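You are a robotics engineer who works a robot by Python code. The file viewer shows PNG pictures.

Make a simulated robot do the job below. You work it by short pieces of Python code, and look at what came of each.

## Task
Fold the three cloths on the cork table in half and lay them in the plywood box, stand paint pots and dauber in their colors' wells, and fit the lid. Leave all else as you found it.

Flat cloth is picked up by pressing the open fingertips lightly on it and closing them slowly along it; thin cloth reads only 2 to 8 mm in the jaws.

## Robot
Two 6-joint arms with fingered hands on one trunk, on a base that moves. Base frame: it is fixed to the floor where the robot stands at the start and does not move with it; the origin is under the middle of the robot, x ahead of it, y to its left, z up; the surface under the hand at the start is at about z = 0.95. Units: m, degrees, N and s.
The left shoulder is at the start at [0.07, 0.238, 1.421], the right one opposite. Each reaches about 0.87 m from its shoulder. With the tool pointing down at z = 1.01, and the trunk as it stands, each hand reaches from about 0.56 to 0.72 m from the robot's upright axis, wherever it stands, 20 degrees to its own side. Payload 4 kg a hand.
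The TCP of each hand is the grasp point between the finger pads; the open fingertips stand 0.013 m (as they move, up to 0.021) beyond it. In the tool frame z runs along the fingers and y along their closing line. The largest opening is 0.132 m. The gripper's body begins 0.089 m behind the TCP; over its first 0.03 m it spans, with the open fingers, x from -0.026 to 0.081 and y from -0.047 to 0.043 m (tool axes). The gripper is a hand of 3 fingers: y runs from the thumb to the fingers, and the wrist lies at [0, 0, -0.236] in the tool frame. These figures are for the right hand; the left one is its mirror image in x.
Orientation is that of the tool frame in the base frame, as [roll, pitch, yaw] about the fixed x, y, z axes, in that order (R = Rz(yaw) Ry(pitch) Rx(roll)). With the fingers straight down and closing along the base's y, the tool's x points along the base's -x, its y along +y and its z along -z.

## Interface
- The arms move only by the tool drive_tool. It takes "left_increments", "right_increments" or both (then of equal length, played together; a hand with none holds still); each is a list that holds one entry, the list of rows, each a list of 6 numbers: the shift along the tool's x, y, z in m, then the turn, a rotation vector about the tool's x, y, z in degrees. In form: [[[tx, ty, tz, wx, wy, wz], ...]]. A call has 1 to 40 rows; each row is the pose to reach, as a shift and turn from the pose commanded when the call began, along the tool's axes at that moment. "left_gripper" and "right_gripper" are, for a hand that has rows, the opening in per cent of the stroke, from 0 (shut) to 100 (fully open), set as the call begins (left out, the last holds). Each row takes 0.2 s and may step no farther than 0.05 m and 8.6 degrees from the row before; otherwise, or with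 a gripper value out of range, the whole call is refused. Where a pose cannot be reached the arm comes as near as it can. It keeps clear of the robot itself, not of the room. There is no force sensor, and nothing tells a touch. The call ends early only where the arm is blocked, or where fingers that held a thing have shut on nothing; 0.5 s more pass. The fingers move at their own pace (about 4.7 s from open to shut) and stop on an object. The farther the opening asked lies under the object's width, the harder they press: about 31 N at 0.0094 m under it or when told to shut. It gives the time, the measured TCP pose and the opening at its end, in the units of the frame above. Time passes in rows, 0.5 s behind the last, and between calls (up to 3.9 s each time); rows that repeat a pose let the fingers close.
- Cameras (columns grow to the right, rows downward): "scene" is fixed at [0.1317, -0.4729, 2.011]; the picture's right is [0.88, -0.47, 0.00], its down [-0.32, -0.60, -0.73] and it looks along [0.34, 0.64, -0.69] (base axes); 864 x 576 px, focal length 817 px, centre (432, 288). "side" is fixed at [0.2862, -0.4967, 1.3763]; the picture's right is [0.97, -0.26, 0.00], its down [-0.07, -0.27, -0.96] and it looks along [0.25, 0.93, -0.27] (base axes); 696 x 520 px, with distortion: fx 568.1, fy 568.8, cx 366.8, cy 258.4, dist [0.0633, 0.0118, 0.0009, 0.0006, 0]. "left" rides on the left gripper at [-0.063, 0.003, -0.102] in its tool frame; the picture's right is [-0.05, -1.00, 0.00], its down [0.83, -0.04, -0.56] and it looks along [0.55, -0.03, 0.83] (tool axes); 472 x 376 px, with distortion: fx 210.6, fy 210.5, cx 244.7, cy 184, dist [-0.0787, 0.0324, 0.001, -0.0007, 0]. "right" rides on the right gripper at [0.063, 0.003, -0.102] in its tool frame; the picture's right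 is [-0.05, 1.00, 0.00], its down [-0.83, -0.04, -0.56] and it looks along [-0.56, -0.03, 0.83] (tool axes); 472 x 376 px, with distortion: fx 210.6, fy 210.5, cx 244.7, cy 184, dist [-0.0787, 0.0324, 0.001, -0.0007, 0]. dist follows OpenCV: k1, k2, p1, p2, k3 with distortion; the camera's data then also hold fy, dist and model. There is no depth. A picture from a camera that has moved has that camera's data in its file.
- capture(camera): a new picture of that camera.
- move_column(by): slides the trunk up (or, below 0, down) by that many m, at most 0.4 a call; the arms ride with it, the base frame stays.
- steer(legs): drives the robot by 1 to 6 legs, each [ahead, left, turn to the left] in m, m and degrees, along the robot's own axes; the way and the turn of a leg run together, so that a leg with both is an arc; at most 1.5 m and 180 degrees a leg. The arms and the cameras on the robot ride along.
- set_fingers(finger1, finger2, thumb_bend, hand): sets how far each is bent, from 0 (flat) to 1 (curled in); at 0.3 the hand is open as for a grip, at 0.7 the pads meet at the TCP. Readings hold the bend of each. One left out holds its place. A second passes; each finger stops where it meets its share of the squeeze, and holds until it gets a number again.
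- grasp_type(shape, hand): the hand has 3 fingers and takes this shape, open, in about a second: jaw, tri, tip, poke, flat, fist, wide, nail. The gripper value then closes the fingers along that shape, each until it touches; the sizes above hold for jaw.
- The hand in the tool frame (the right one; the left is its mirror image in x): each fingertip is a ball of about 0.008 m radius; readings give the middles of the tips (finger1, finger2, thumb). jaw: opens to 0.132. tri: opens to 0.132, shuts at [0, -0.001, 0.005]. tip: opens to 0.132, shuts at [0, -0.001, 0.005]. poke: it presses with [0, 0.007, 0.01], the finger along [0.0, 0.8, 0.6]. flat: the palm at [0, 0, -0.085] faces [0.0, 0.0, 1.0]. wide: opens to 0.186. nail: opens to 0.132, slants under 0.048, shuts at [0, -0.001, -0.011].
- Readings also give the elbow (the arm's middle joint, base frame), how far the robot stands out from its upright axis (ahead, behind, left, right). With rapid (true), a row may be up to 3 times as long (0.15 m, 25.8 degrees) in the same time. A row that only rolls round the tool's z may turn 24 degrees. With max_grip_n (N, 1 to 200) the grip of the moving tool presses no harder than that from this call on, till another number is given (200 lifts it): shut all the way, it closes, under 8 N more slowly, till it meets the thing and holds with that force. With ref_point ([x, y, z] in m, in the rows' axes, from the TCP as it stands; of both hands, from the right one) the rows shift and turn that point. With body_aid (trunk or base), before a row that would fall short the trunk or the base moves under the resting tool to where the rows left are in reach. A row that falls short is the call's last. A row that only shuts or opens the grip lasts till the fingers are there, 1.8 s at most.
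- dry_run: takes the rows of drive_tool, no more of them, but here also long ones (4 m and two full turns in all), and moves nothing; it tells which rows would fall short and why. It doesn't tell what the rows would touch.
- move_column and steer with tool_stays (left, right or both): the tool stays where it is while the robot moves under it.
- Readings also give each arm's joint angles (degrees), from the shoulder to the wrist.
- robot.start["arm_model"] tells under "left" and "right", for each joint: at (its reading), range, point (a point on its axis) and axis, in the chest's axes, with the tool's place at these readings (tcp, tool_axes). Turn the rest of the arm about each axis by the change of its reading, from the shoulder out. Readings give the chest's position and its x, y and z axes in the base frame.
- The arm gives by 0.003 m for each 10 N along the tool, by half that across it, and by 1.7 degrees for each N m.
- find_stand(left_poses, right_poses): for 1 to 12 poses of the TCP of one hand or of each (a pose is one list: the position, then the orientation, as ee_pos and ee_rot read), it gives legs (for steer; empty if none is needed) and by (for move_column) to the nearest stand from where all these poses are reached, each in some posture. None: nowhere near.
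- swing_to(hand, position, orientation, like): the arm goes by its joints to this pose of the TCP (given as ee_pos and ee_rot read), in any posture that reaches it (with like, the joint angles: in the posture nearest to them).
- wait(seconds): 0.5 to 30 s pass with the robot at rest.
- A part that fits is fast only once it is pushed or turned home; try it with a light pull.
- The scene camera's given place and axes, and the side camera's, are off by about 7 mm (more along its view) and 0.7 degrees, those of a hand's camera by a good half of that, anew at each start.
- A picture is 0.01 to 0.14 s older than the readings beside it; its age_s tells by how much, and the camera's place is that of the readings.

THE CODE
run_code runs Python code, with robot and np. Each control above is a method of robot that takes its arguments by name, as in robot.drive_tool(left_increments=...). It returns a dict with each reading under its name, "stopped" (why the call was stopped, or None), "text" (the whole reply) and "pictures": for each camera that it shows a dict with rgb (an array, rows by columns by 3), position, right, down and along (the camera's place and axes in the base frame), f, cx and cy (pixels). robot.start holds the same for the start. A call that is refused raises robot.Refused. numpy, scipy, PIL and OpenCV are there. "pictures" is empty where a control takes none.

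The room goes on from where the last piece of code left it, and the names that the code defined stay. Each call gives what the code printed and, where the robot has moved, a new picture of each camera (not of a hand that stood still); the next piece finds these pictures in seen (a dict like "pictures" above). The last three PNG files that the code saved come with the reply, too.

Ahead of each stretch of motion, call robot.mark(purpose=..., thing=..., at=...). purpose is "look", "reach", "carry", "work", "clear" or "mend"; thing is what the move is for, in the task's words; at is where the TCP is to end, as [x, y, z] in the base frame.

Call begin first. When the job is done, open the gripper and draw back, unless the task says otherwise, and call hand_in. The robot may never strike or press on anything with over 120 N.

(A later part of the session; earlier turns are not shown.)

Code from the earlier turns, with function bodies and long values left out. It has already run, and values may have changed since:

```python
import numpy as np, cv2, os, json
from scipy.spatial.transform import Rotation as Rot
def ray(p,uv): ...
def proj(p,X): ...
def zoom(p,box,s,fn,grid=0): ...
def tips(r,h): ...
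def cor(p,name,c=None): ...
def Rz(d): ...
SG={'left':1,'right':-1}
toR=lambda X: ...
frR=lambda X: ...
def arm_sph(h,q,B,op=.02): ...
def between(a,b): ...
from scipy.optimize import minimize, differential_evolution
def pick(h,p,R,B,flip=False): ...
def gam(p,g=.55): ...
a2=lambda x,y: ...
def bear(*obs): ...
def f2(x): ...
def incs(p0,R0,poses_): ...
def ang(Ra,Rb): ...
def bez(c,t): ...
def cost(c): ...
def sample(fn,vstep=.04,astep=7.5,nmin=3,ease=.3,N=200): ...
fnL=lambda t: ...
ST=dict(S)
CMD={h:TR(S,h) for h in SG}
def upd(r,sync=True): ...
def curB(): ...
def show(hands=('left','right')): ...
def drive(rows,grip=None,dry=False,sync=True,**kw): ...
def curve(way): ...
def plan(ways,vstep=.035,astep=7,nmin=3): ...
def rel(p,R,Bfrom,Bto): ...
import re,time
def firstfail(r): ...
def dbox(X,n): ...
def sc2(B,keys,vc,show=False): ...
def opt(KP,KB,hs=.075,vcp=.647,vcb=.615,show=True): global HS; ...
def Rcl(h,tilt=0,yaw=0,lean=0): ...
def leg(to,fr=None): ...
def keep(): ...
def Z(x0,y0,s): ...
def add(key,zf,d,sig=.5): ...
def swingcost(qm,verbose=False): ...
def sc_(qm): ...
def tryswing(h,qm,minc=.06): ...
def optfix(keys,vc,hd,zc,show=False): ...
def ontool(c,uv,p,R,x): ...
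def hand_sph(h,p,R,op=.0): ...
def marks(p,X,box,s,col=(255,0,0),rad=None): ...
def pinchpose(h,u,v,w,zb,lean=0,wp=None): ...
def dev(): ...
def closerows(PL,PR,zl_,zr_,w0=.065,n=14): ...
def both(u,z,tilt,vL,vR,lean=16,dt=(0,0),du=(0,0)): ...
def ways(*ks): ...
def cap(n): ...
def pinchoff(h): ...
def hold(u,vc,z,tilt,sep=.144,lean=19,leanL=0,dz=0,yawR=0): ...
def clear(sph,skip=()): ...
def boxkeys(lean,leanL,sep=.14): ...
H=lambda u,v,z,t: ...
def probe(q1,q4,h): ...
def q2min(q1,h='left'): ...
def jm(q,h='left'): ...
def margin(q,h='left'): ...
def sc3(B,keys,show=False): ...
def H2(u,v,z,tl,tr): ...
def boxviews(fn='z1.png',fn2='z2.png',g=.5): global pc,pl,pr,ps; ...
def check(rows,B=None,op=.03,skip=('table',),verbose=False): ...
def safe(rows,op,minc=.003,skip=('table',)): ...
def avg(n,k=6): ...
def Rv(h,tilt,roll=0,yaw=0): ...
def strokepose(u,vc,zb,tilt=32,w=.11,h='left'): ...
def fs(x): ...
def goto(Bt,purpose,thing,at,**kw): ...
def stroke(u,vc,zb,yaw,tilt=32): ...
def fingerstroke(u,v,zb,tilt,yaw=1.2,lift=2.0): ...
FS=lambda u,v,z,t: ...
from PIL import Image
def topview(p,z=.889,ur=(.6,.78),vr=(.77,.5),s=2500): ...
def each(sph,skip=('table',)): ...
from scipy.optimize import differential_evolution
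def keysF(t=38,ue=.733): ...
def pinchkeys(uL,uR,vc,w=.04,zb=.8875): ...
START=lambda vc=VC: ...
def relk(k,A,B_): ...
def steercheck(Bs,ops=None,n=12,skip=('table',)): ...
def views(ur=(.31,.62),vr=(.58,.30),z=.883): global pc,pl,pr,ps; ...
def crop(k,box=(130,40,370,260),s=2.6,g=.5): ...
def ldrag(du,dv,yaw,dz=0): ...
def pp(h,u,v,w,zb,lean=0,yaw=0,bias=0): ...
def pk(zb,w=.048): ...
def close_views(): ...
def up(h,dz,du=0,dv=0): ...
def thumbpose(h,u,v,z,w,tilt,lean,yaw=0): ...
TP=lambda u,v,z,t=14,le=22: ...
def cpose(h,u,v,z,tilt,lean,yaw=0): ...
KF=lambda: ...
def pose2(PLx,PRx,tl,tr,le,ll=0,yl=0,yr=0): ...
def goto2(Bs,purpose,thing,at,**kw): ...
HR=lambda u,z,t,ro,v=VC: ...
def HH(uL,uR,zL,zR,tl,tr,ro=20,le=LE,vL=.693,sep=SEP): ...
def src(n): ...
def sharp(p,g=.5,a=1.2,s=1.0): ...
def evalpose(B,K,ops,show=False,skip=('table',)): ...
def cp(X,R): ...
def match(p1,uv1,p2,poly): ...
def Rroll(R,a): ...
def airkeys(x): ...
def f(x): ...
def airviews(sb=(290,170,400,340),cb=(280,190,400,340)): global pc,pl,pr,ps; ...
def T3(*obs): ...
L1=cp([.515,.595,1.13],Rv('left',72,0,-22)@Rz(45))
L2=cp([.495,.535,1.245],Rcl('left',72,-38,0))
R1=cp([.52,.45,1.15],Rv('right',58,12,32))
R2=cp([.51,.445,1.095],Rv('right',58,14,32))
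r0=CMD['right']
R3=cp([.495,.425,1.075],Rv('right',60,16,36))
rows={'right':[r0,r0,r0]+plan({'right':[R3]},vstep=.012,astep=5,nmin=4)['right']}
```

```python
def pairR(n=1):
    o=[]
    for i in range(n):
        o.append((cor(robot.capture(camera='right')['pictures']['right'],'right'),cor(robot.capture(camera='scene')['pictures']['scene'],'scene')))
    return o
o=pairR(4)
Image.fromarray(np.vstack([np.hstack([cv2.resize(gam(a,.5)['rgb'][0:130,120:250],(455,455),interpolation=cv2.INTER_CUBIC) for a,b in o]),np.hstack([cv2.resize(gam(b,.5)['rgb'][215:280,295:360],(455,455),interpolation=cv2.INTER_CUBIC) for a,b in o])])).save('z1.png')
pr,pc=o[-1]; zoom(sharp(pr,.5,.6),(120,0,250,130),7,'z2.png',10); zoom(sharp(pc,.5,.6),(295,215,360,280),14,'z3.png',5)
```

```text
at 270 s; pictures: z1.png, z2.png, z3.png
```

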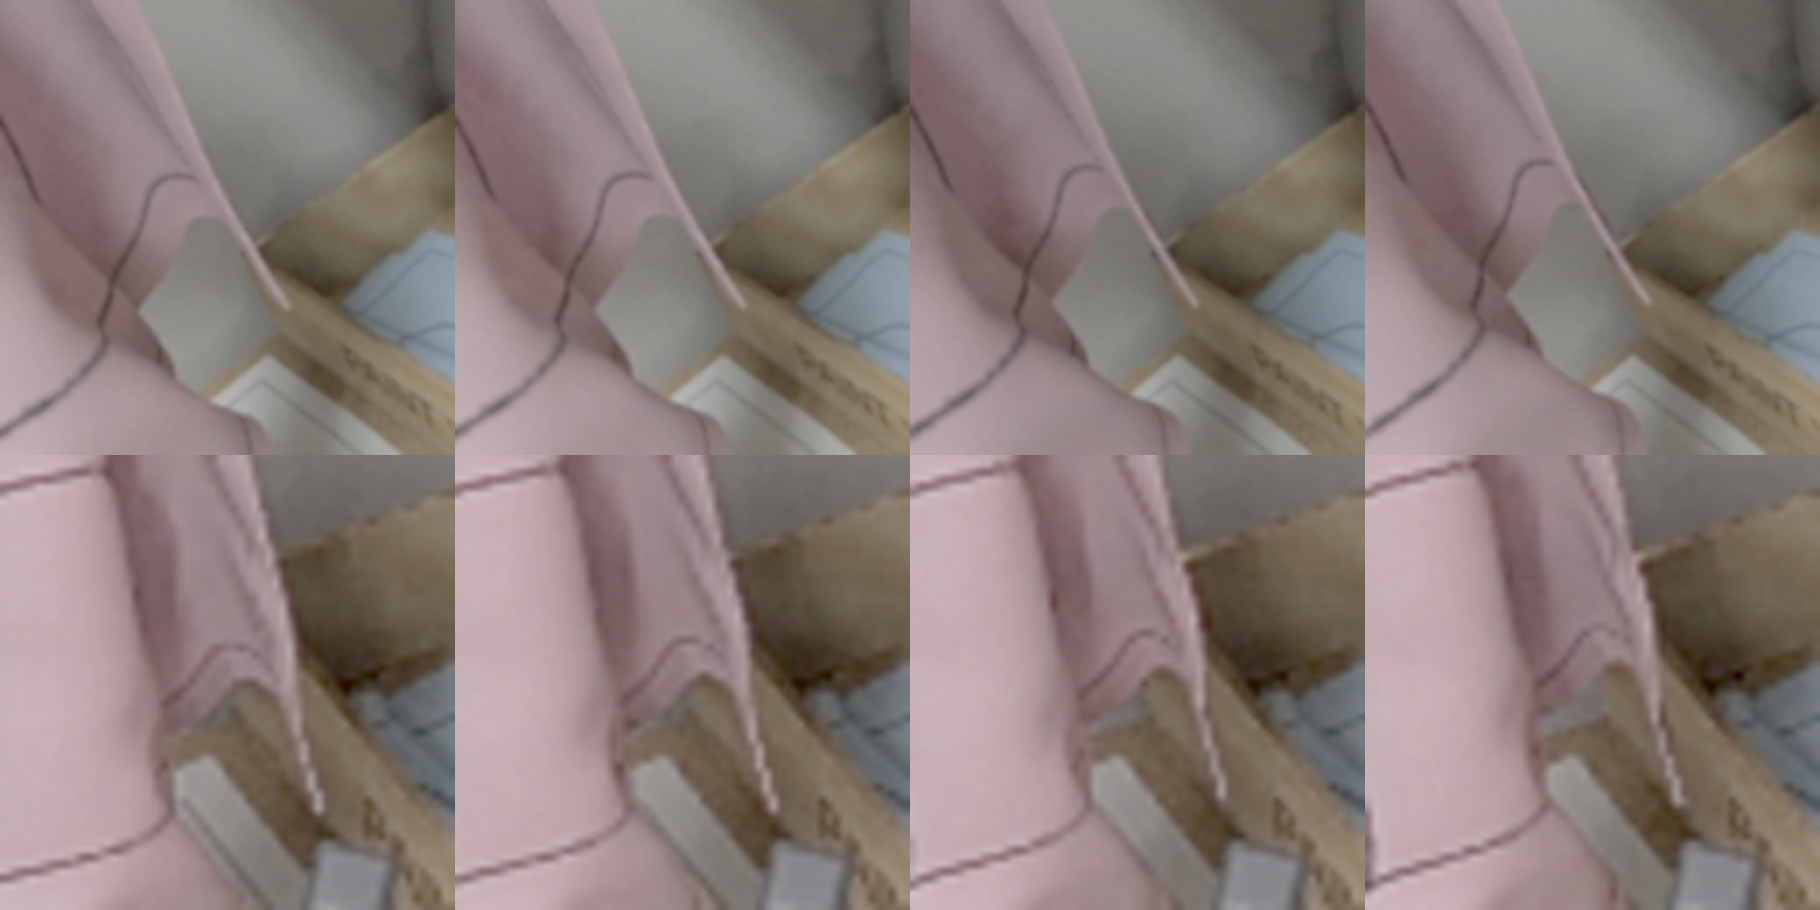

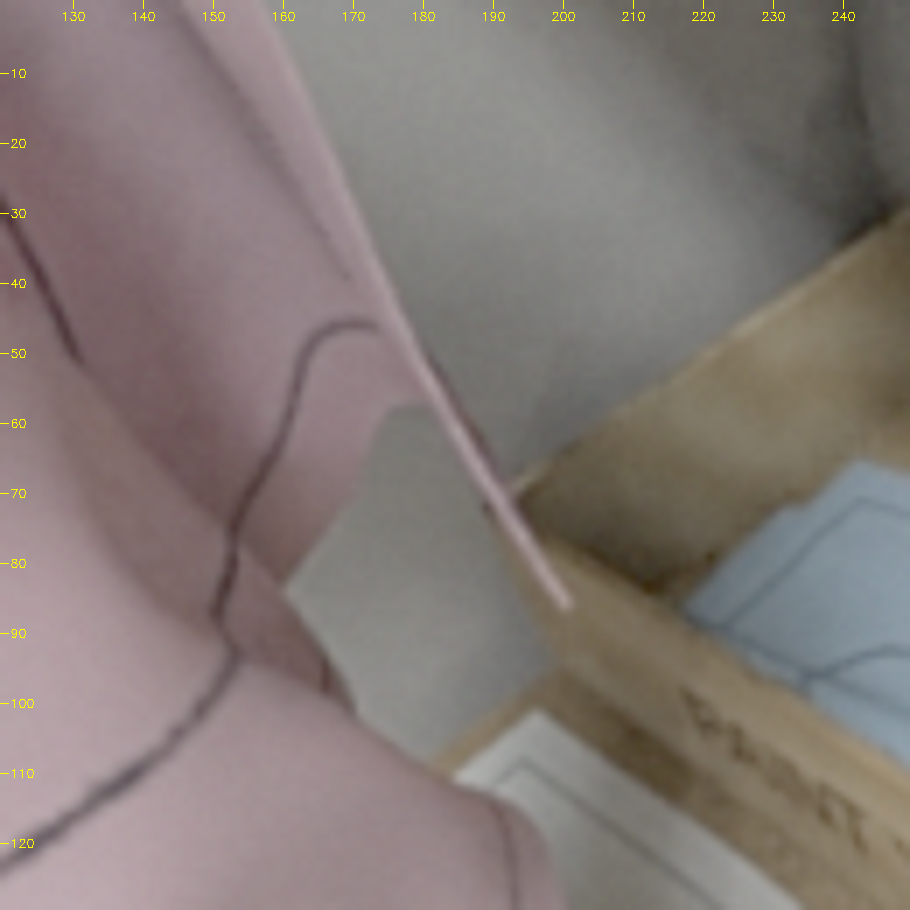

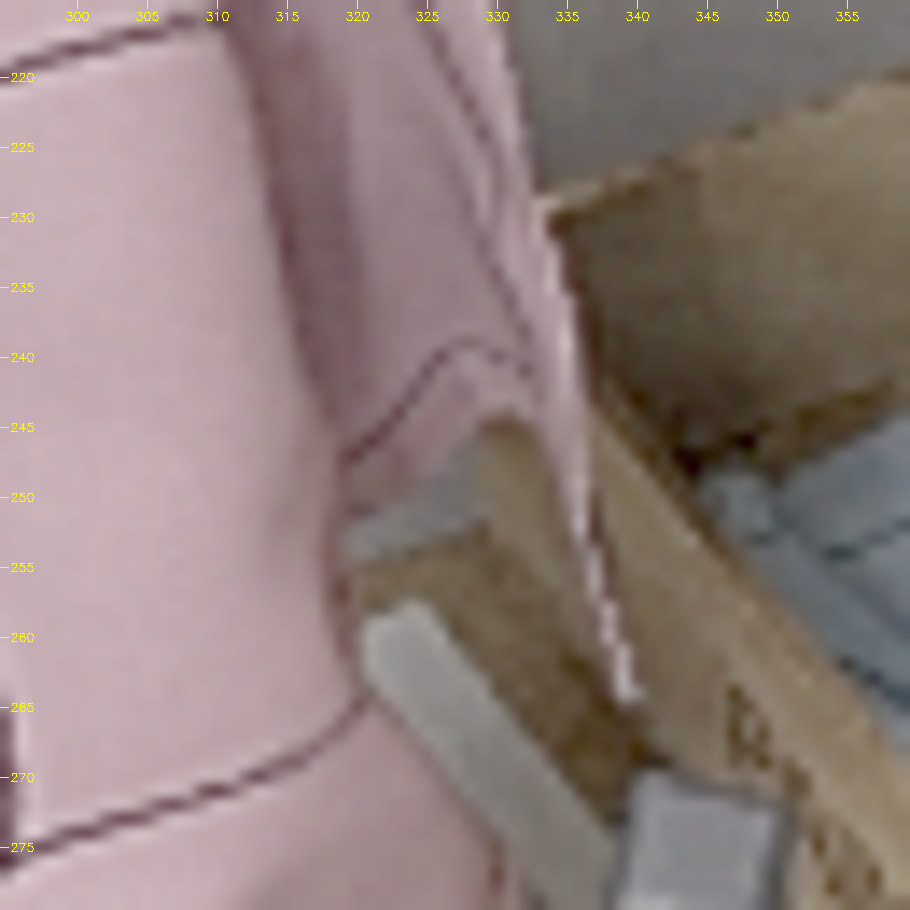

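```python
C2,e=T3((pr,(200.3,86)),(pc,(339.4,264.3))); print(C2,e,np.linalg.norm(C2-toR(tips(ST,'left').mean(0))))
print('turn',T3((pr,(178,57)),(pc,(330.5,244.2))),T3((pr,(168,45.5)),(pc,(328,238.8))))
print('B up',match(pr,(172,33),pc,[(339.4,264),(336,240),(333,229),(330,215),(322,182)]))
print('cam',toR(pr['position']),toR(ray(pr,np.array([200.3,86]))),toR(ray(pc,np.array([339.4,264.3]))))
n=np.cross(toR(ray(pr,np.array([200.3,86]))),toR(ray(pr,np.array([178,46.])))); print('normal',n/np.linalg.norm(n))
print('bulge',T3((pr,(198,125)),(pc,(330.5,279))))
print(ST['left_fingertips'])
```

```text
[0.5199 0.5121 1.0775] 0.4 0.172341084871987
turn (array([0.5317, 0.5708, 1.0756]), np.float64(1.0)) (array([0.5287, 0.5727, 1.088 ]), np.float64(0.9))
B up (np.float64(0.0), array([0.5109, 0.4932, 1.1278]), array([337., 250.]))
cam [0.4671 0.3663 1.1805] [ 0.2856  0.7829 -0.5528] [ 0.283   0.6972 -0.6587]
normal [ 0.9532 -0.2917  0.0794]
bulge (array([0.5086, 0.5343, 1.0286]), np.float64(1.4))
[[-0.0111, 0.0021, 0.0055], [0.0122, 0.0018, 0.0053], [0.0002, -0.0005, 0.0019]]
at 270 s; pictures: none, as the robot has not moved
```

```python
pr0=cor(avg('right',3),'right'); pc0=cor(avg('scene',3),'scene')
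im0=cv2.resize(gam(pr0,.5)['rgb'][0:150,120:300],(900,750),interpolation=cv2.INTER_CUBIC)
RD=Rv('right',78,0,66); XD=np.array([.527,.533,1.084]); preD=cp(XD-.055*toR(RD[:,2]),RD)
rows=plan({'right':[preD]},vstep=.02,astep=7)
if safe(rows,.034,minc=.01):
    robot.mark(purpose='mend',thing='pink cloth',at=[float(v) for v in preD[0]])
    drive(rows,grip={'right':.034}); show(('right',))
    pr=cor(avg('right',3),'right'); pc=cor(avg('scene',3),'scene')
    zoom(sharp(pr0,.5,.6),(120,0,300,150),6,'z1.png',10); zoom(sharp(pr,.5,.6),(150,30,330,200),6,'z2.png',10); zoom(sharp(pc,.5,.6),(285,215,385,315),9,'z3.png',5)
```

```text
rows 6 {'right': [(0.0749, 'shelf', 'finger', 5), (24.0, 5, array([ 40.,   6.,  79.,  64., -66.,  40.]))]} between (0.1214, 'tip', 'cam', 5)
t 276.0 stopped None base [-0.2529, 0.3826, 16.9] chest [-0.2472  0.3817 16.9308  1.2397]
  right room [0.5039 0.4804 1.0961] z-axis [ 0.399  0.893 -0.208] y-axis [ 0.913 -0.409 -0.003] open 0.0346 q [ 40.8   5.8  78.8  63.8 -65.6  40.5] tips [[0.0116, 0.0249, 0.0048], [-0.0129, 0.0253, 0.0055], [0.0015, -0.0263, 0.0044]]
at 276 s; pictures: scene, right, side, z1.png, z2.png, z3.png
```

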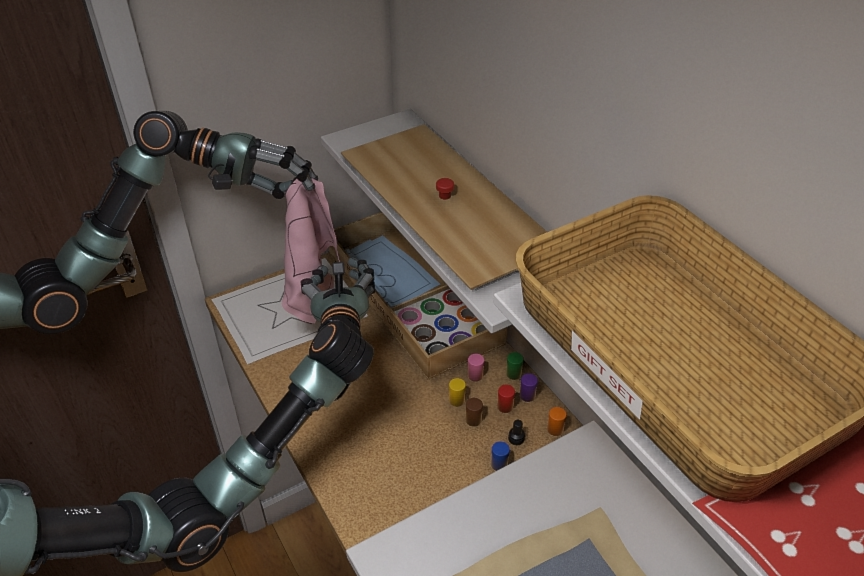

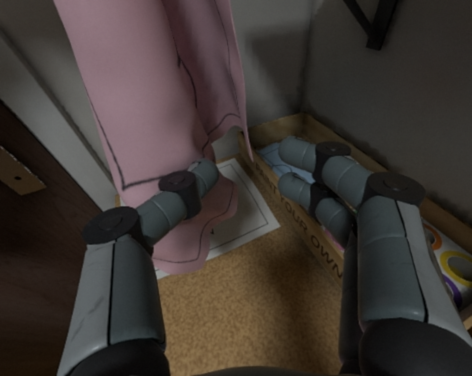

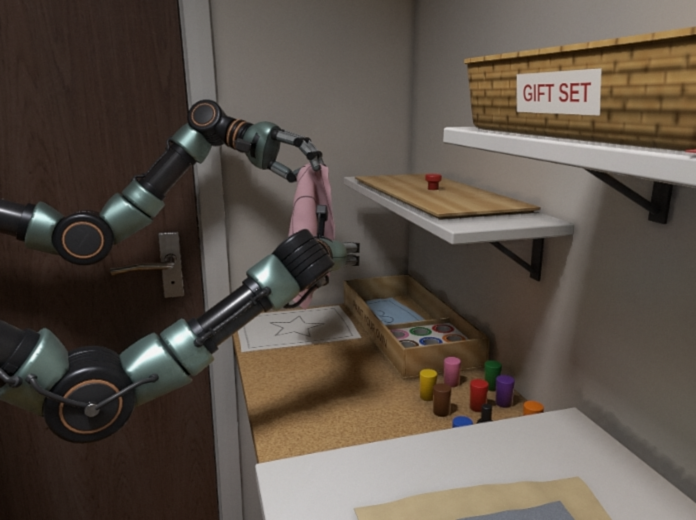

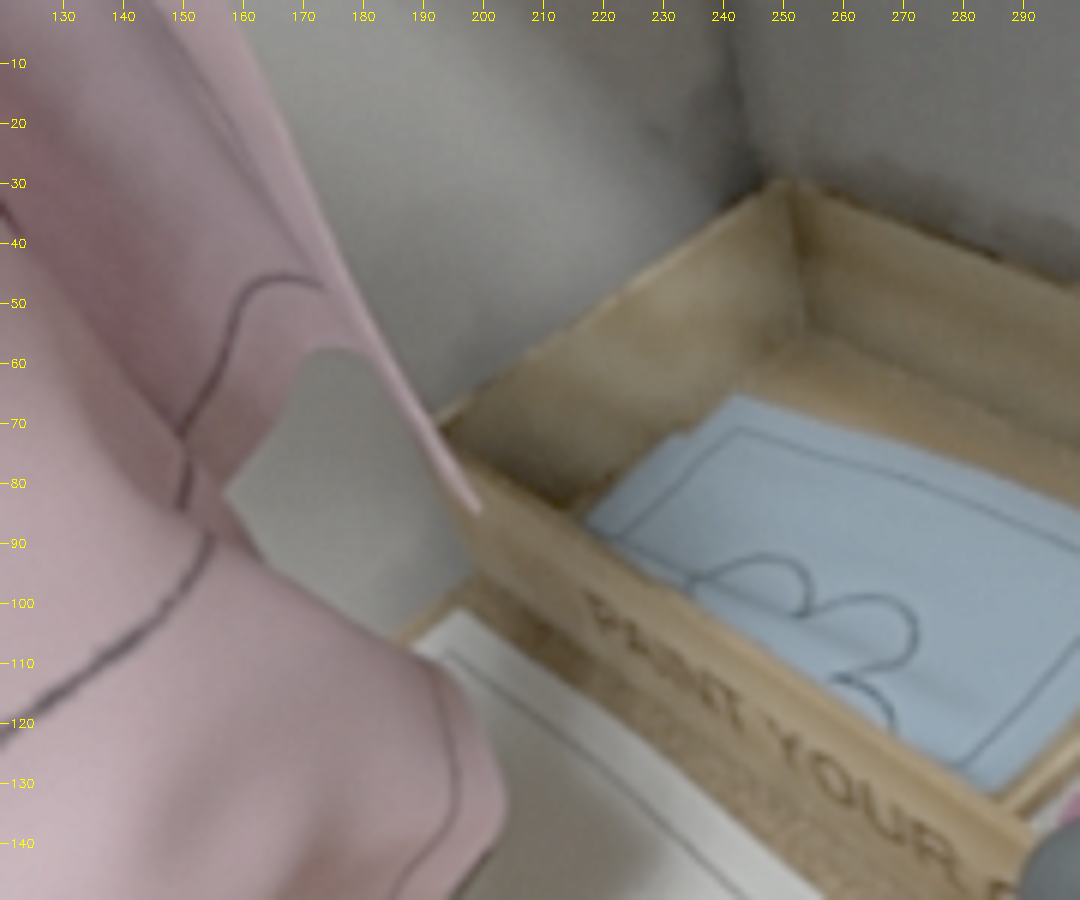

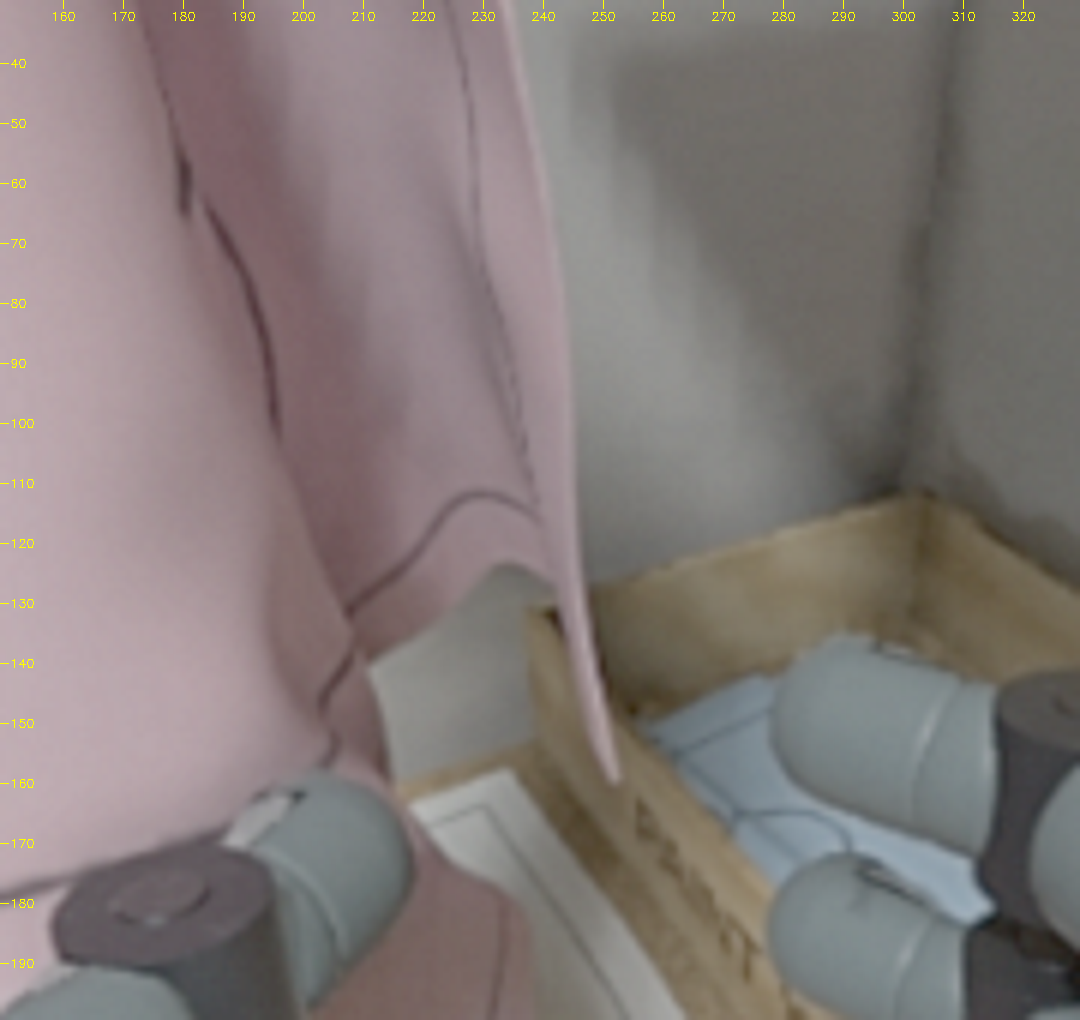

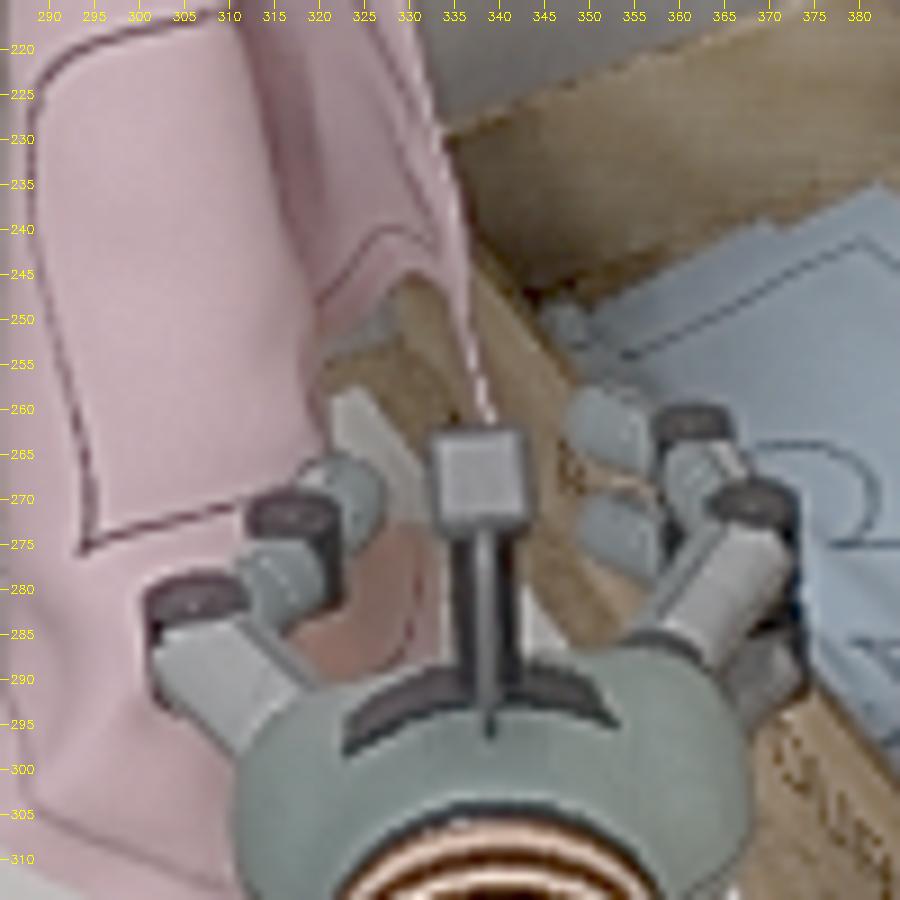

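```python
C2b,e=T3((pr0,(199,84.5)),(pr,(251.7,159.5))); PL_=toR(tips(ST,'left').mean(0)); print(C2b,e,np.linalg.norm(C2b-PL_))
print(T3((pr0,(175,57.3)),(pr,(233.5,123))),T3((pr0,(167,45.7)),(pr,(229.5,111.5))),T3((pr,(233.5,123)),(pc,(330.3,245))))
o=toR(pr['position']); r_=toR(ray(pr,np.array([251.7,159.5])))
for d in(.13,.14,.15,.16,.17): X=o+r_*d; print(d,X.round(4),np.linalg.norm(X-PL_).round(4),proj(pr0,frR(X)).round(1),proj(pc0,frR(X)).round(1))
zoom(sharp(pc0,.5,.6),(315,235,355,275),20,'z1.png',5)
```

```text
[0.5167 0.5032 1.0855] 0.2 0.1656708352122449
(array([0.5282, 0.5648, 1.08  ]), np.float64(0.1)) (array([0.5277, 0.5703, 1.0894]), np.float64(0.4)) (array([0.527 , 0.5627, 1.0813]), np.float64(0.3))
0.13 [0.5117 0.4915 1.0962] 0.1577 [[196.8  81.9]] [[339.8 264.6]]
0.14 [0.5148 0.4986 1.0898] 0.1623 [[198.4  83.3]] [[339.9 264.4]]
0.15 [0.518  0.5056 1.0834] 0.1674 [[199.7  84.5]] [[340.  264.2]]
0.16 [0.5211 0.5126 1.0771] 0.1729 [[201.   85.6]] [[340.1 264. ]]
0.17 [0.5242 0.5197 1.0707] 0.1787 [[202.1  86.6]] [[340.3 263.8]]
at 276 s; pictures: z1.png
```

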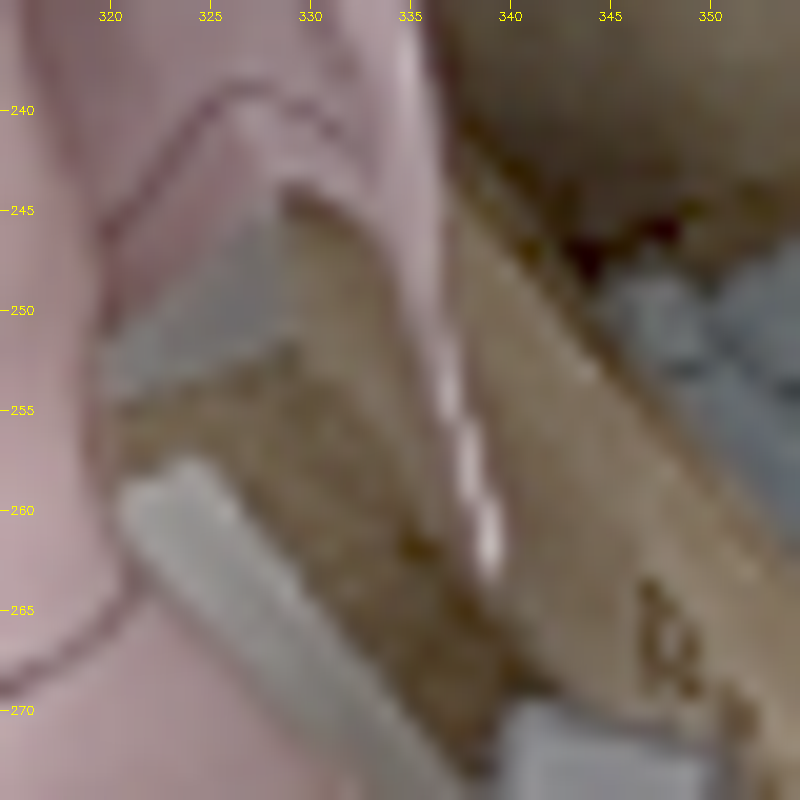

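```python
XD=np.array([.5205,.5195,1.0985]); RD=Rv('right',82,0,70); kD=cp(XD,RD)
rows=plan({'right':[kD]},vstep=.015,astep=5,nmin=4)
if safe(rows,.034,minc=.01):
    robot.mark(purpose='mend',thing='pink cloth',at=[float(v) for v in kD[0]])
    drive(rows,sync=False)
    pr=cor(avg('right',2),'right'); zoom(sharp(pr,.5,.6),(160,90,340,240),6,'z1.png',10)
    print(proj(pr,frR([[.517,.504,1.085],XD])))
```

```text
rows 5 {'right': [(0.0634, 'shelf', 'finger', 4), (22.7, 4, array([ 46.,   3.,  66.,  70., -63.,  30.]))]} between (0.098, 'tip', 'cam', 4)
[[253.2928 206.2012]
 [248.2443 171.0086]]
at 282 s; pictures: scene, right, side, z1.png
```

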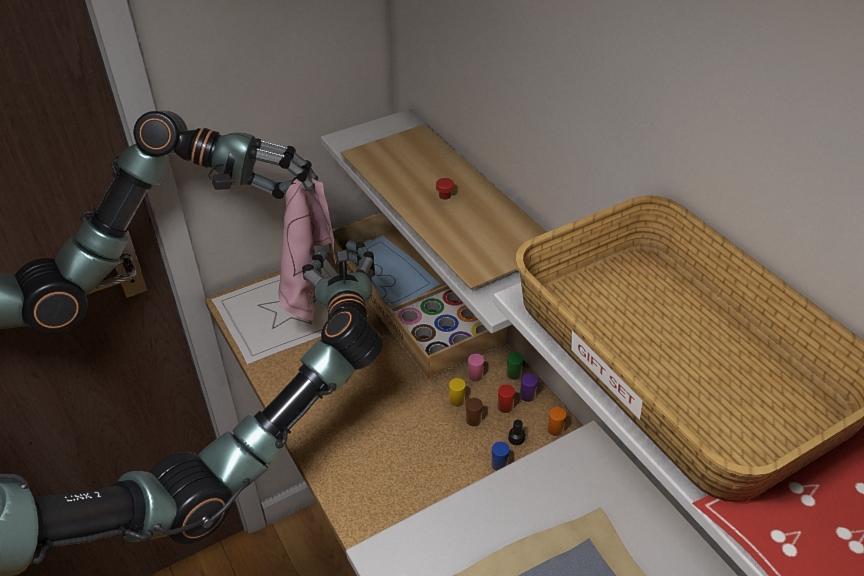

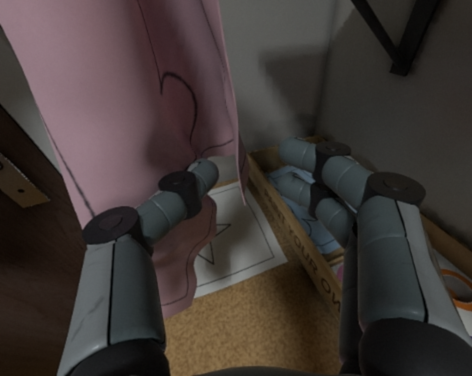

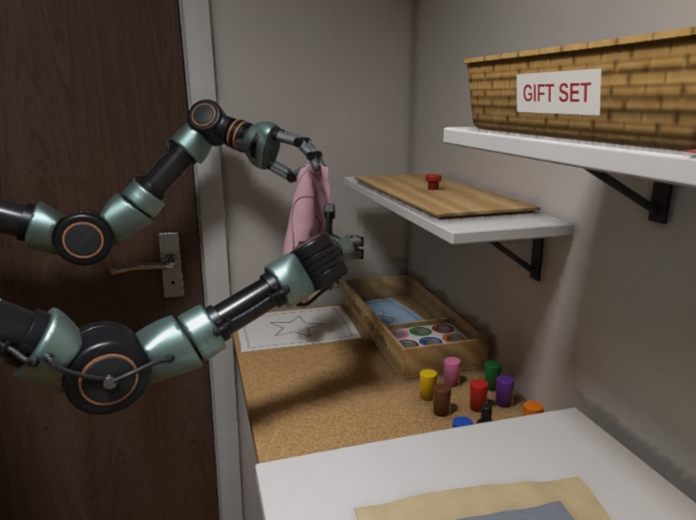

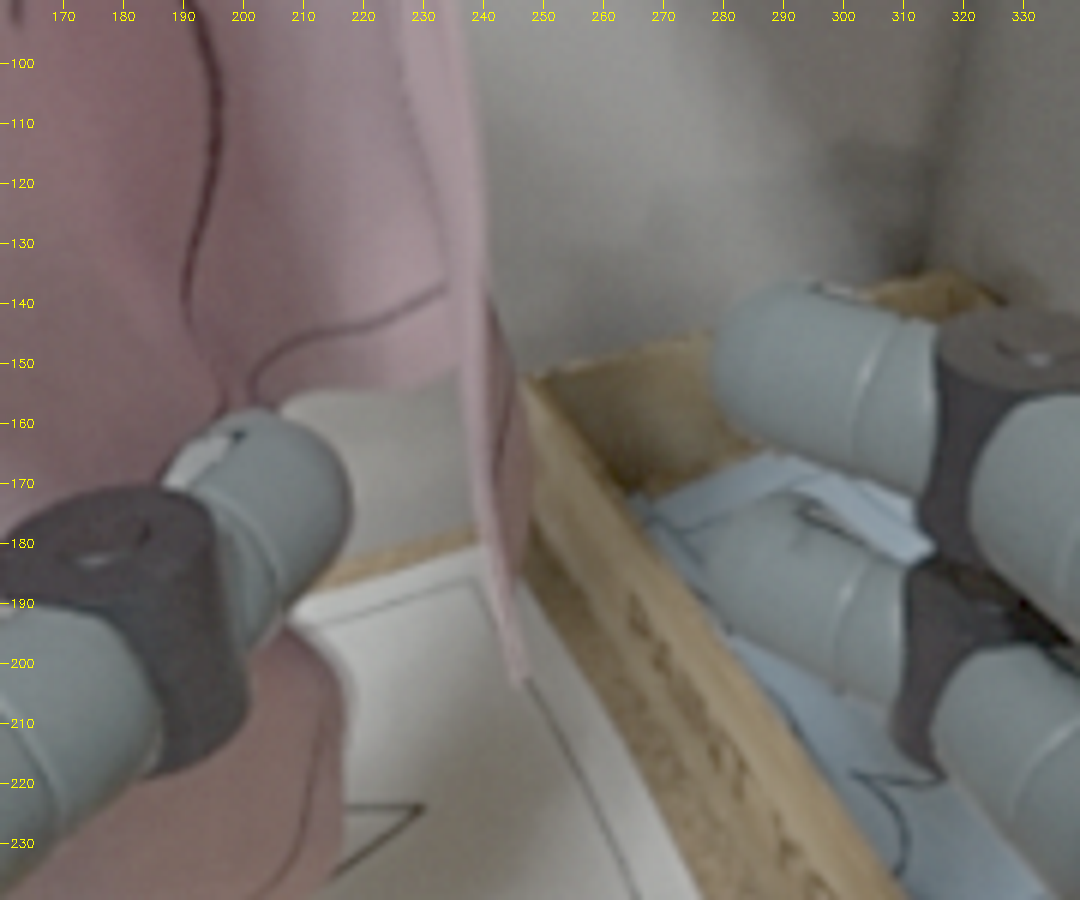

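```python
drive({'right':[CMD['right']]},grip={'right':0}); show()
pr=cor(avg('right',4),'right'); zoom(sharp(pr,.5,.6),(160,90,340,240),6,'z1.png',10)
```

```text
t 288.6 stopped None base [-0.253, 0.3826, 16.9] chest [-0.2475  0.3818 16.9308  1.2397]
  left room [0.4914 0.5395 1.2456] z-axis [ 0.75  -0.584 -0.309] y-axis [ 0.244 -0.19   0.951] open 0.0 q [ 61.4 -12.9  73.8  37.3 -76.5 -32.1] tips [[-0.012, 0.0036, 0.0055], [0.0122, 0.0018, 0.0053], [0.0002, 0.0001, 0.0021]]
  right room [0.5185 0.515  1.1   ] z-axis [ 0.337  0.931 -0.141] y-axis [ 0.94  -0.34   0.001] open 0.0 q [ 46.4   2.9  66.4  69.9 -63.5  30.3] tips [[0.0117, 0.0028, 0.0053], [-0.0118, 0.0029, 0.0058], [0.0005, -0.0017, 0.0027]]
at 289 s; pictures: scene, right, side, z1.png
```

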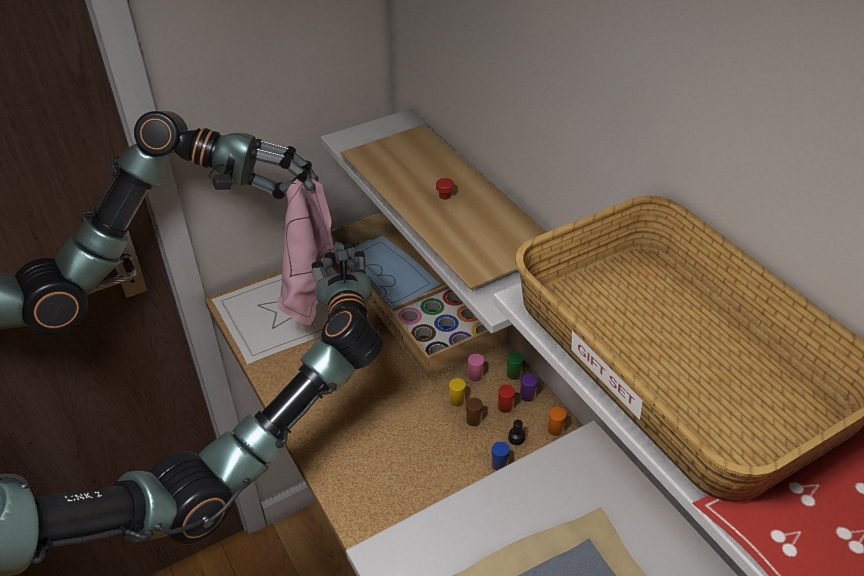

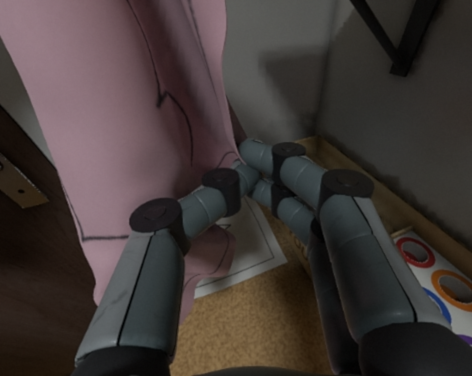

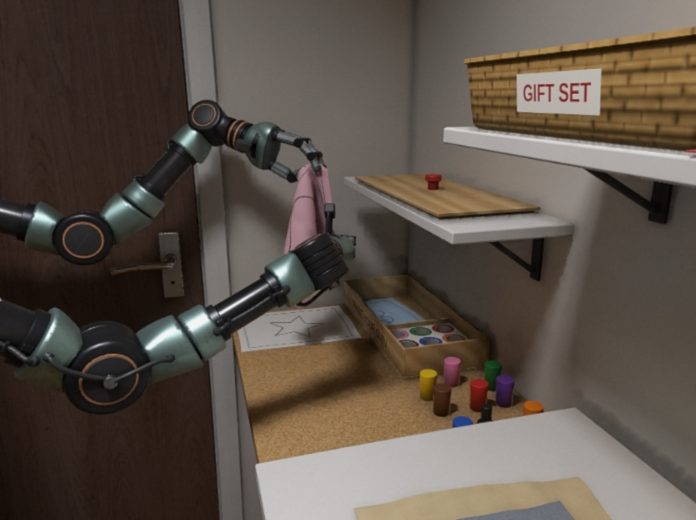

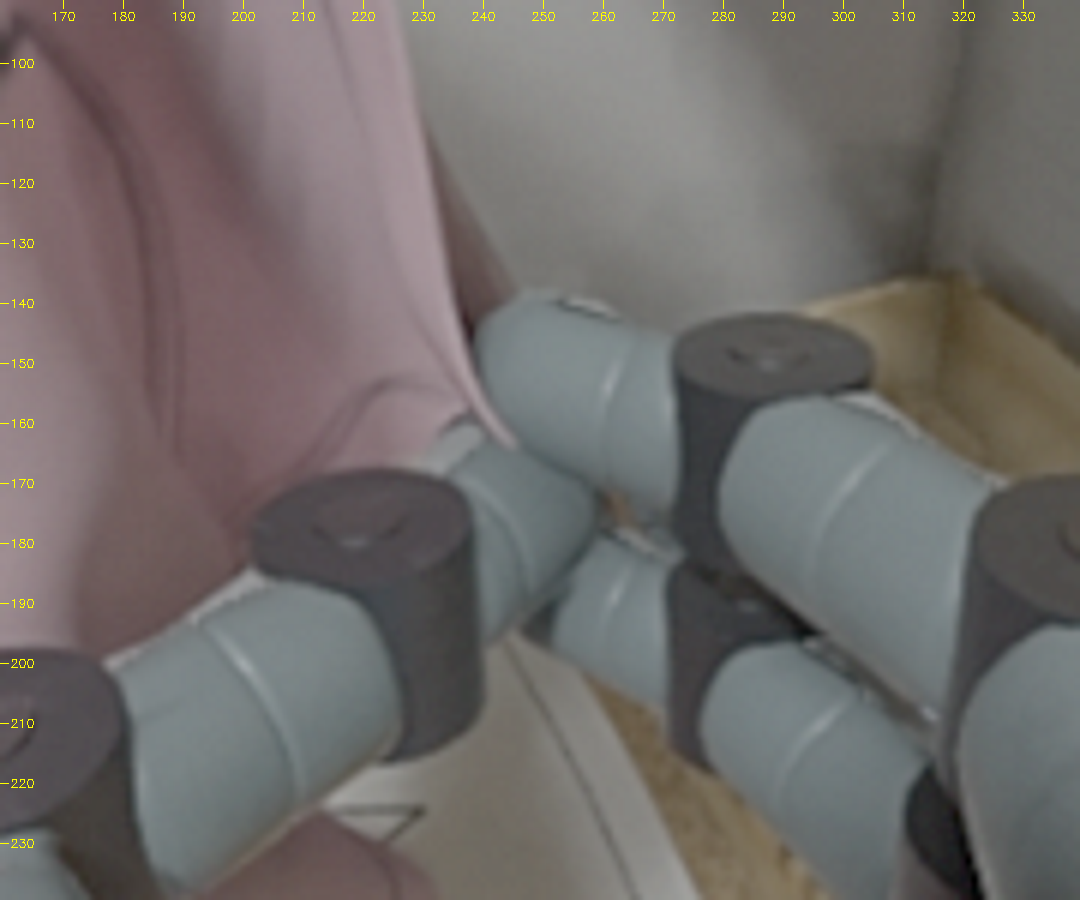

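```python
def EE(u,z,t,vc=.628,sep=.168,ll=0,le=20,du=0,dz=0,tr=None):
    return {'left':cp([u+du/2,vc+sep/2,z+dz/2],Rcl('left',t,0,ll)),'right':cp([u-du/2,vc-sep/2,z-dz/2],Rcl('right',t if tr is None else tr,0,le))}
def skeys(x):
    ll,le,t1,t3,t5=x[4:9]; k=dict(ll=ll,le=le)
    return [EE(.755,1.108,t1,**k),EE(.715,1.10,t1-10,**k),EE(.67,1.05,(t1+t3)/2-3,**k),EE(.628,1.0,t3,**k),EE(.68,.97,t5,**k),EE(.738,.917,t5,**k)]
def f(x): return -min(evalpose(x[:4],K,{'left':.0,'right':.0}) for K in skeys(x))
r_=differential_evolution(f,[(-.14,-.03),(.38,.45),(8,24),(1.15,1.32),(-3,8),(12,30),(70,90),(22,50),(32,55)],seed=3,maxiter=35,popsize=8,tol=1e-3,polish=False)
xS=r_.x; print(xS.round(3),-r_.fun)
for K in skeys(xS): print(evalpose(xS[:4],K,{'left':0,'right':0},True))
```

```text
[-0.082  0.393 20.32   1.166  6.416 27.948 89.828 28.374 51.849] 4.24
   left [0.75  0.711 1.108] [ 56. -16.  55.  -4. -22.  -5.] 13.9 {'shelf': (0.0188, 'finger'), 'back': (0.0134, 'tip'), 'handle': (0.0175, 'elbow'), 'br2': (0.0298, 'finger')}
   right [0.751 0.542 1.108] [ 44. -12.  79.   3. -34. -11.] 21.9 {'shelf': (0.0188, 'finger'), 'back': (0.0092, 'tip')}
   between (0.0505, 'cam', 'cam')
7.000000000000001
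   left [0.711 0.711 1.101] [ 51. -17.  71.  -5. -43.  -7.] 7.6 {'shelf': (0.0106, 'palm'), 'handle': (0.0279, 'elbow')}
   right [0.711 0.542 1.101] [ 41. -16.  89.  -2. -50.  -5.] 8.1 {'shelf': (0.0131, 'palm')}
   between (0.0505, 'cam', 'cam')
4.24
   left [0.666 0.711 1.053] [ 54. -17.  74.  -9. -72.  -8.] 8.6 {'shelf': (0.0173, 'palm'), 'handle': (0.0266, 'elbow')}
   right [0.667 0.542 1.052] [ 43. -17.  93.  -4. -76.   6.] 5.3 {'shelf': (0.0227, 'palm')}
   between (0.0505, 'cam', 'cam')
5.258707401776707
   left [0.626 0.711 1.004] [ 66. -16.  56. -10. -93.  -7.] 19.0 {'shelf': (0.0201, 'rings'), 'handle': (0.0208, 'elbow')}
   right [0.626 0.542 1.004] [ 50. -13.  84.   6. -98.  21.] 16.8 {'shelf': (0.0158, 'wrist')}
   between (0.0505, 'cam', 'cam')
6.32
   left [0.676 0.711 0.973] [ 51. -16.  65.  -9. -65.  -7.] 9.1 {'handle': (0.0253, 'elbow'), 'bfront': (0.0138, 'finger')}
   right [0.677 0.542 0.973] [ 39. -15.  87.  -1. -70.   7.] 8.7 {'bfront': (0.0116, 'finger')}
   between (0.0505, 'cam', 'cam')
8.738060701308092
   left [0.734 0.711 0.92 ] [ 66. -14.  28.  -9. -43.  -1.] 5.0 {'back': (0.0259, 'tip'), 'handle': (0.015, 'elbow'), 'bfront': (0.0121, 'palm'), 'bback': (0.0159, 'tip'), 'bleft': (0.0232, 'tip')}
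   right [0.735 0.542 0.92 ] [ 44.  -9.  67.   5. -56.   6.] 24.4 {'back': (0.0226, 'tip'), 'bfront': (0.012, 'palm'), 'bback': (0.0126, 'tip'), 'bdiv': (-0.012, 'finger')}
   between (0.0505, 'cam', 'cam')
4.8
at 289 s; pictures: none, as the robot has not moved
```

```python
def hscore(h,B,X,t,le,op=0.,yaw=0):
    p,R=cp(X,Rcl(h,t,yaw,le)); q=pick(h,p,R,B)
    if q is None: return -99
    return min(jm(q,h),clear(arm_sph(h,q,B,op),('table',))[0]*600)
KU=[(.752,1.112),(.712,1.104),(.668,1.052),(.630,1.0),(.68,.97),(.738,.918)]
T0s=[90,82,58,30,48,48]; VL,VR=.712,.546
def inner(h,B,i,full=False):
    X=[KU[i][0],VL if h=='left' else VR,KU[i][1]]; l0=4 if h=='left' else 21
    g=lambda y:-hscore(h,B,X,y[0],y[1])+.03*abs(y[0]-T0s[i])+.06*abs(y[1]-l0)
    r=minimize(g,[T0s[i],l0],method='Nelder-Mead',options=dict(maxfev=28,initial_simplex=np.array([[T0s[i],l0],[T0s[i]+5,l0],[T0s[i],l0-5]],float)))
    return (-r.fun,r.x) if full else -r.fun
t0=time.time(); res=[]
for bx in(-.085,-.065):
  for by,hd in((.39,20),(.41,18),(.41,20),(.43,15),(.43,17),(.39,17)):
    for bz in(1.14,1.18,1.22):
        Bq=np.array([bx,by,hd,bz]); w=99
        for i in(3,5,2,1,0,4):
            for h in SG:
                w=min(w,inner(h,Bq,i))
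            if w<1: break
        res.append((round(w,1),bx,by,hd,bz))
print(sorted(res)[::-1][:10],time.time()-t0)
```

```text
[(np.float64(5.5), -0.065, 0.43, 17, 1.18), (np.float64(5.5), -0.065, 0.43, 17, 1.14), (np.float64(5.5), -0.065, 0.43, 15, 1.22), (np.float64(5.5), -0.065, 0.43, 15, 1.18), (np.float64(5.5), -0.065, 0.43, 15, 1.14), (np.float64(5.5), -0.065, 0.41, 20, 1.22), (np.float64(5.5), -0.065, 0.41, 20, 1.18), (np.float64(5.5), -0.065, 0.41, 20, 1.14), (np.float64(5.5), -0.065, 0.41, 18, 1.22), (np.float64(5.5), -0.065, 0.41, 18, 1.18)] 7.04818058013916
at 289 s; pictures: none, as the robot has not moved
```

```python
for Bq in ([-.065,.42,17,1.24],[-.06,.425,15,1.24],[-.065,.42,17,1.20],[-.065,.42,17.5,1.17],[-.07,.43,16,1.17]):
    Bq=np.array(Bq); print(Bq)
    for h in SG: print('  ',h,[(round(float(s),1),x.round(0).tolist()) for s,x in(inner(h,Bq,i,True) for i in range(6))])
```

```text
[-0.065  0.42  17.     1.24 ]
   left [(7.7, [88.0, 6.0]), (7.0, [82.0, 1.0]), (7.4, [56.0, 2.0]), (11.4, [29.0, 5.0]), (7.7, [47.0, 5.0]), (9.6, [48.0, 4.0])]
   right [(8.2, [108.0, 27.0]), (21.8, [117.0, 41.0]), (32.6, [72.0, 55.0]), (23.6, [38.0, 51.0]), (15.3, [24.0, 56.0]), (5.5, [37.0, 12.0])]
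[-0.06   0.425 15.     1.24 ]
   left [(8.4, [91.0, 7.0]), (7.7, [83.0, 3.0]), (8.4, [55.0, 3.0]), (11.2, [29.0, 7.0]), (9.6, [39.0, 9.0]), (9.3, [43.0, 1.0])]
   right [(7.6, [115.0, 27.0]), (21.1, [116.0, 46.0]), (30.9, [73.0, 58.0]), (10.0, [31.0, 39.0]), (16.0, [21.0, 57.0]), (5.5, [37.0, 12.0])]
[-0.065  0.42  17.     1.2  ]
   left [(8.0, [89.0, 6.0]), (8.3, [90.0, 1.0]), (7.9, [55.0, 3.0]), (10.1, [28.0, 8.0]), (8.1, [48.0, 5.0]), (8.9, [43.0, 6.0])]
   right [(7.9, [109.0, 29.0]), (21.4, [117.0, 41.0]), (34.0, [74.0, 55.0]), (24.0, [39.0, 48.0]), (16.1, [23.0, 54.0]), (5.5, [37.0, 12.0])]
[-0.065  0.42  17.5    1.17 ]
   left [(8.2, [96.0, 5.0]), (9.5, [85.0, 0.0]), (9.5, [65.0, -1.0]), (10.0, [28.0, 8.0]), (8.3, [50.0, 3.0]), (8.4, [48.0, 12.0])]
   right [(8.2, [110.0, 27.0]), (20.9, [116.0, 46.0]), (35.0, [79.0, 55.0]), (24.0, [39.0, 48.0]), (17.3, [16.0, 59.0]), (5.5, [37.0, 12.0])]
[-0.07  0.43 16.    1.17]
   left [(7.3, [101.0, 6.0]), (8.6, [84.0, 2.0]), (8.2, [64.0, 0.0]), (9.8, [28.0, 9.0]), (7.9, [52.0, 4.0]), (8.1, [49.0, 14.0])]
   right [(8.2, [110.0, 27.0]), (20.9, [116.0, 46.0]), (34.1, [79.0, 55.0]), (24.0, [39.0, 48.0]), (16.1, [23.0, 54.0]), (5.5, [37.0, 12.0])]
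at 289 s; pictures: none, as the robot has not moved
```

```python
BS=np.array([-.062,.423,16.,1.2397])
def E2(u,z,tl,tr,ll,le,vL=.712,sep=.16,du=0,dz=0):
    return {'left':cp([u+du/2,vL,z+dz/2],Rcl('left',tl,0,ll)),'right':cp([u-du/2,vL-sep,z-dz/2],Rcl('right',tr,0,le))}
K2=E2(.712,1.108,86,88,2,24,sep=.155); print(evalpose(BS,K2,{'left':0,'right':0},True))
SP=relk(K2,BS,curB()); print({h:toR(SP[h][0]).round(3) for h in SP})
def slerp(a,b,t): return (a[0]+(b[0]-a[0])*t,Rot.from_rotvec(Rot.from_matrix(b[1]@a[1].T).as_rotvec()*t).as_matrix()@a[1])
mid={h:slerp(CMD[h],SP[h],.5) for h in SG}
mid['left']=(mid['left'][0]+frR([0,.015,.012]),mid['left'][1]); mid['right']=(mid['right'][0]+frR([0,-.018,.0]),mid['right'][1])
rows=plan(ways(mid,SP),vstep=.02,astep=7)
print([round(float(np.linalg.norm(a[0]-b[0])),3) for a,b in zip(rows['left'],rows['right'])])
ok=safe(rows,0.,minc=.008)
```

```text
left [0.707 0.712 1.108] [ 35. -13.  83.   6. -33. -16.] 6.8 {'shelf': (0.0155, 'finger'), 'wall': (0.0281, 'wrist'), 'handle': (0.0129, 'elbow')}
   right [0.708 0.555 1.108] [ 28. -24.  89.  -4. -30. -17.] -28.1 {'shelf': (0.0172, 'finger')}
   between (0.0358, 'cam', 'cam')
-28.058533126721713
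{'left': array([0.516, 0.691, 1.108]), 'right': array([0.519, 0.534, 1.108])}
[0.149, 0.148, 0.146, 0.145, 0.145, 0.145, 0.147, 0.149, 0.151, 0.153, 0.155, 0.156, 0.156, 0.156, 0.157, 0.157, 0.157]
  rows 17 {'left': [(0.0243, 'frame', 'wrist', 7), (2.3, 16, array([ 35., -13.,  83.,   6., -33., -16.]))], 'right': [(0.0624, 'shelf', 'finger', 3), (-9.4, 16, array([ 28., -24.,  89.,  -4., -30., -17.]))]} between (0.0358, 'cam', 'cam', 16)
DRY right hand would fall short: row 13, 14, 15, 16, 17 (row 13: the arm would meet the robot's body; short by 0.004 m and 6.0 degrees; the last pose is in reach with the trunk moved by -0.3 m; with body_aid the robot looks for a place from which the rows are in reach)
left fingertips at the last pose, as now bent (base frame): [[0.493, 0.7, 1.112], [0.491, 0.724, 1.11], [0.489, 0.711, 1.109]]
right fingertips at the last pose, as now bent (base frame): [[0.495, 0.568, 1.11], [0.507, 0.547, 1.11], [0.498, 0.556, 1.105]]
at 293 s; pictures: scene, side
```

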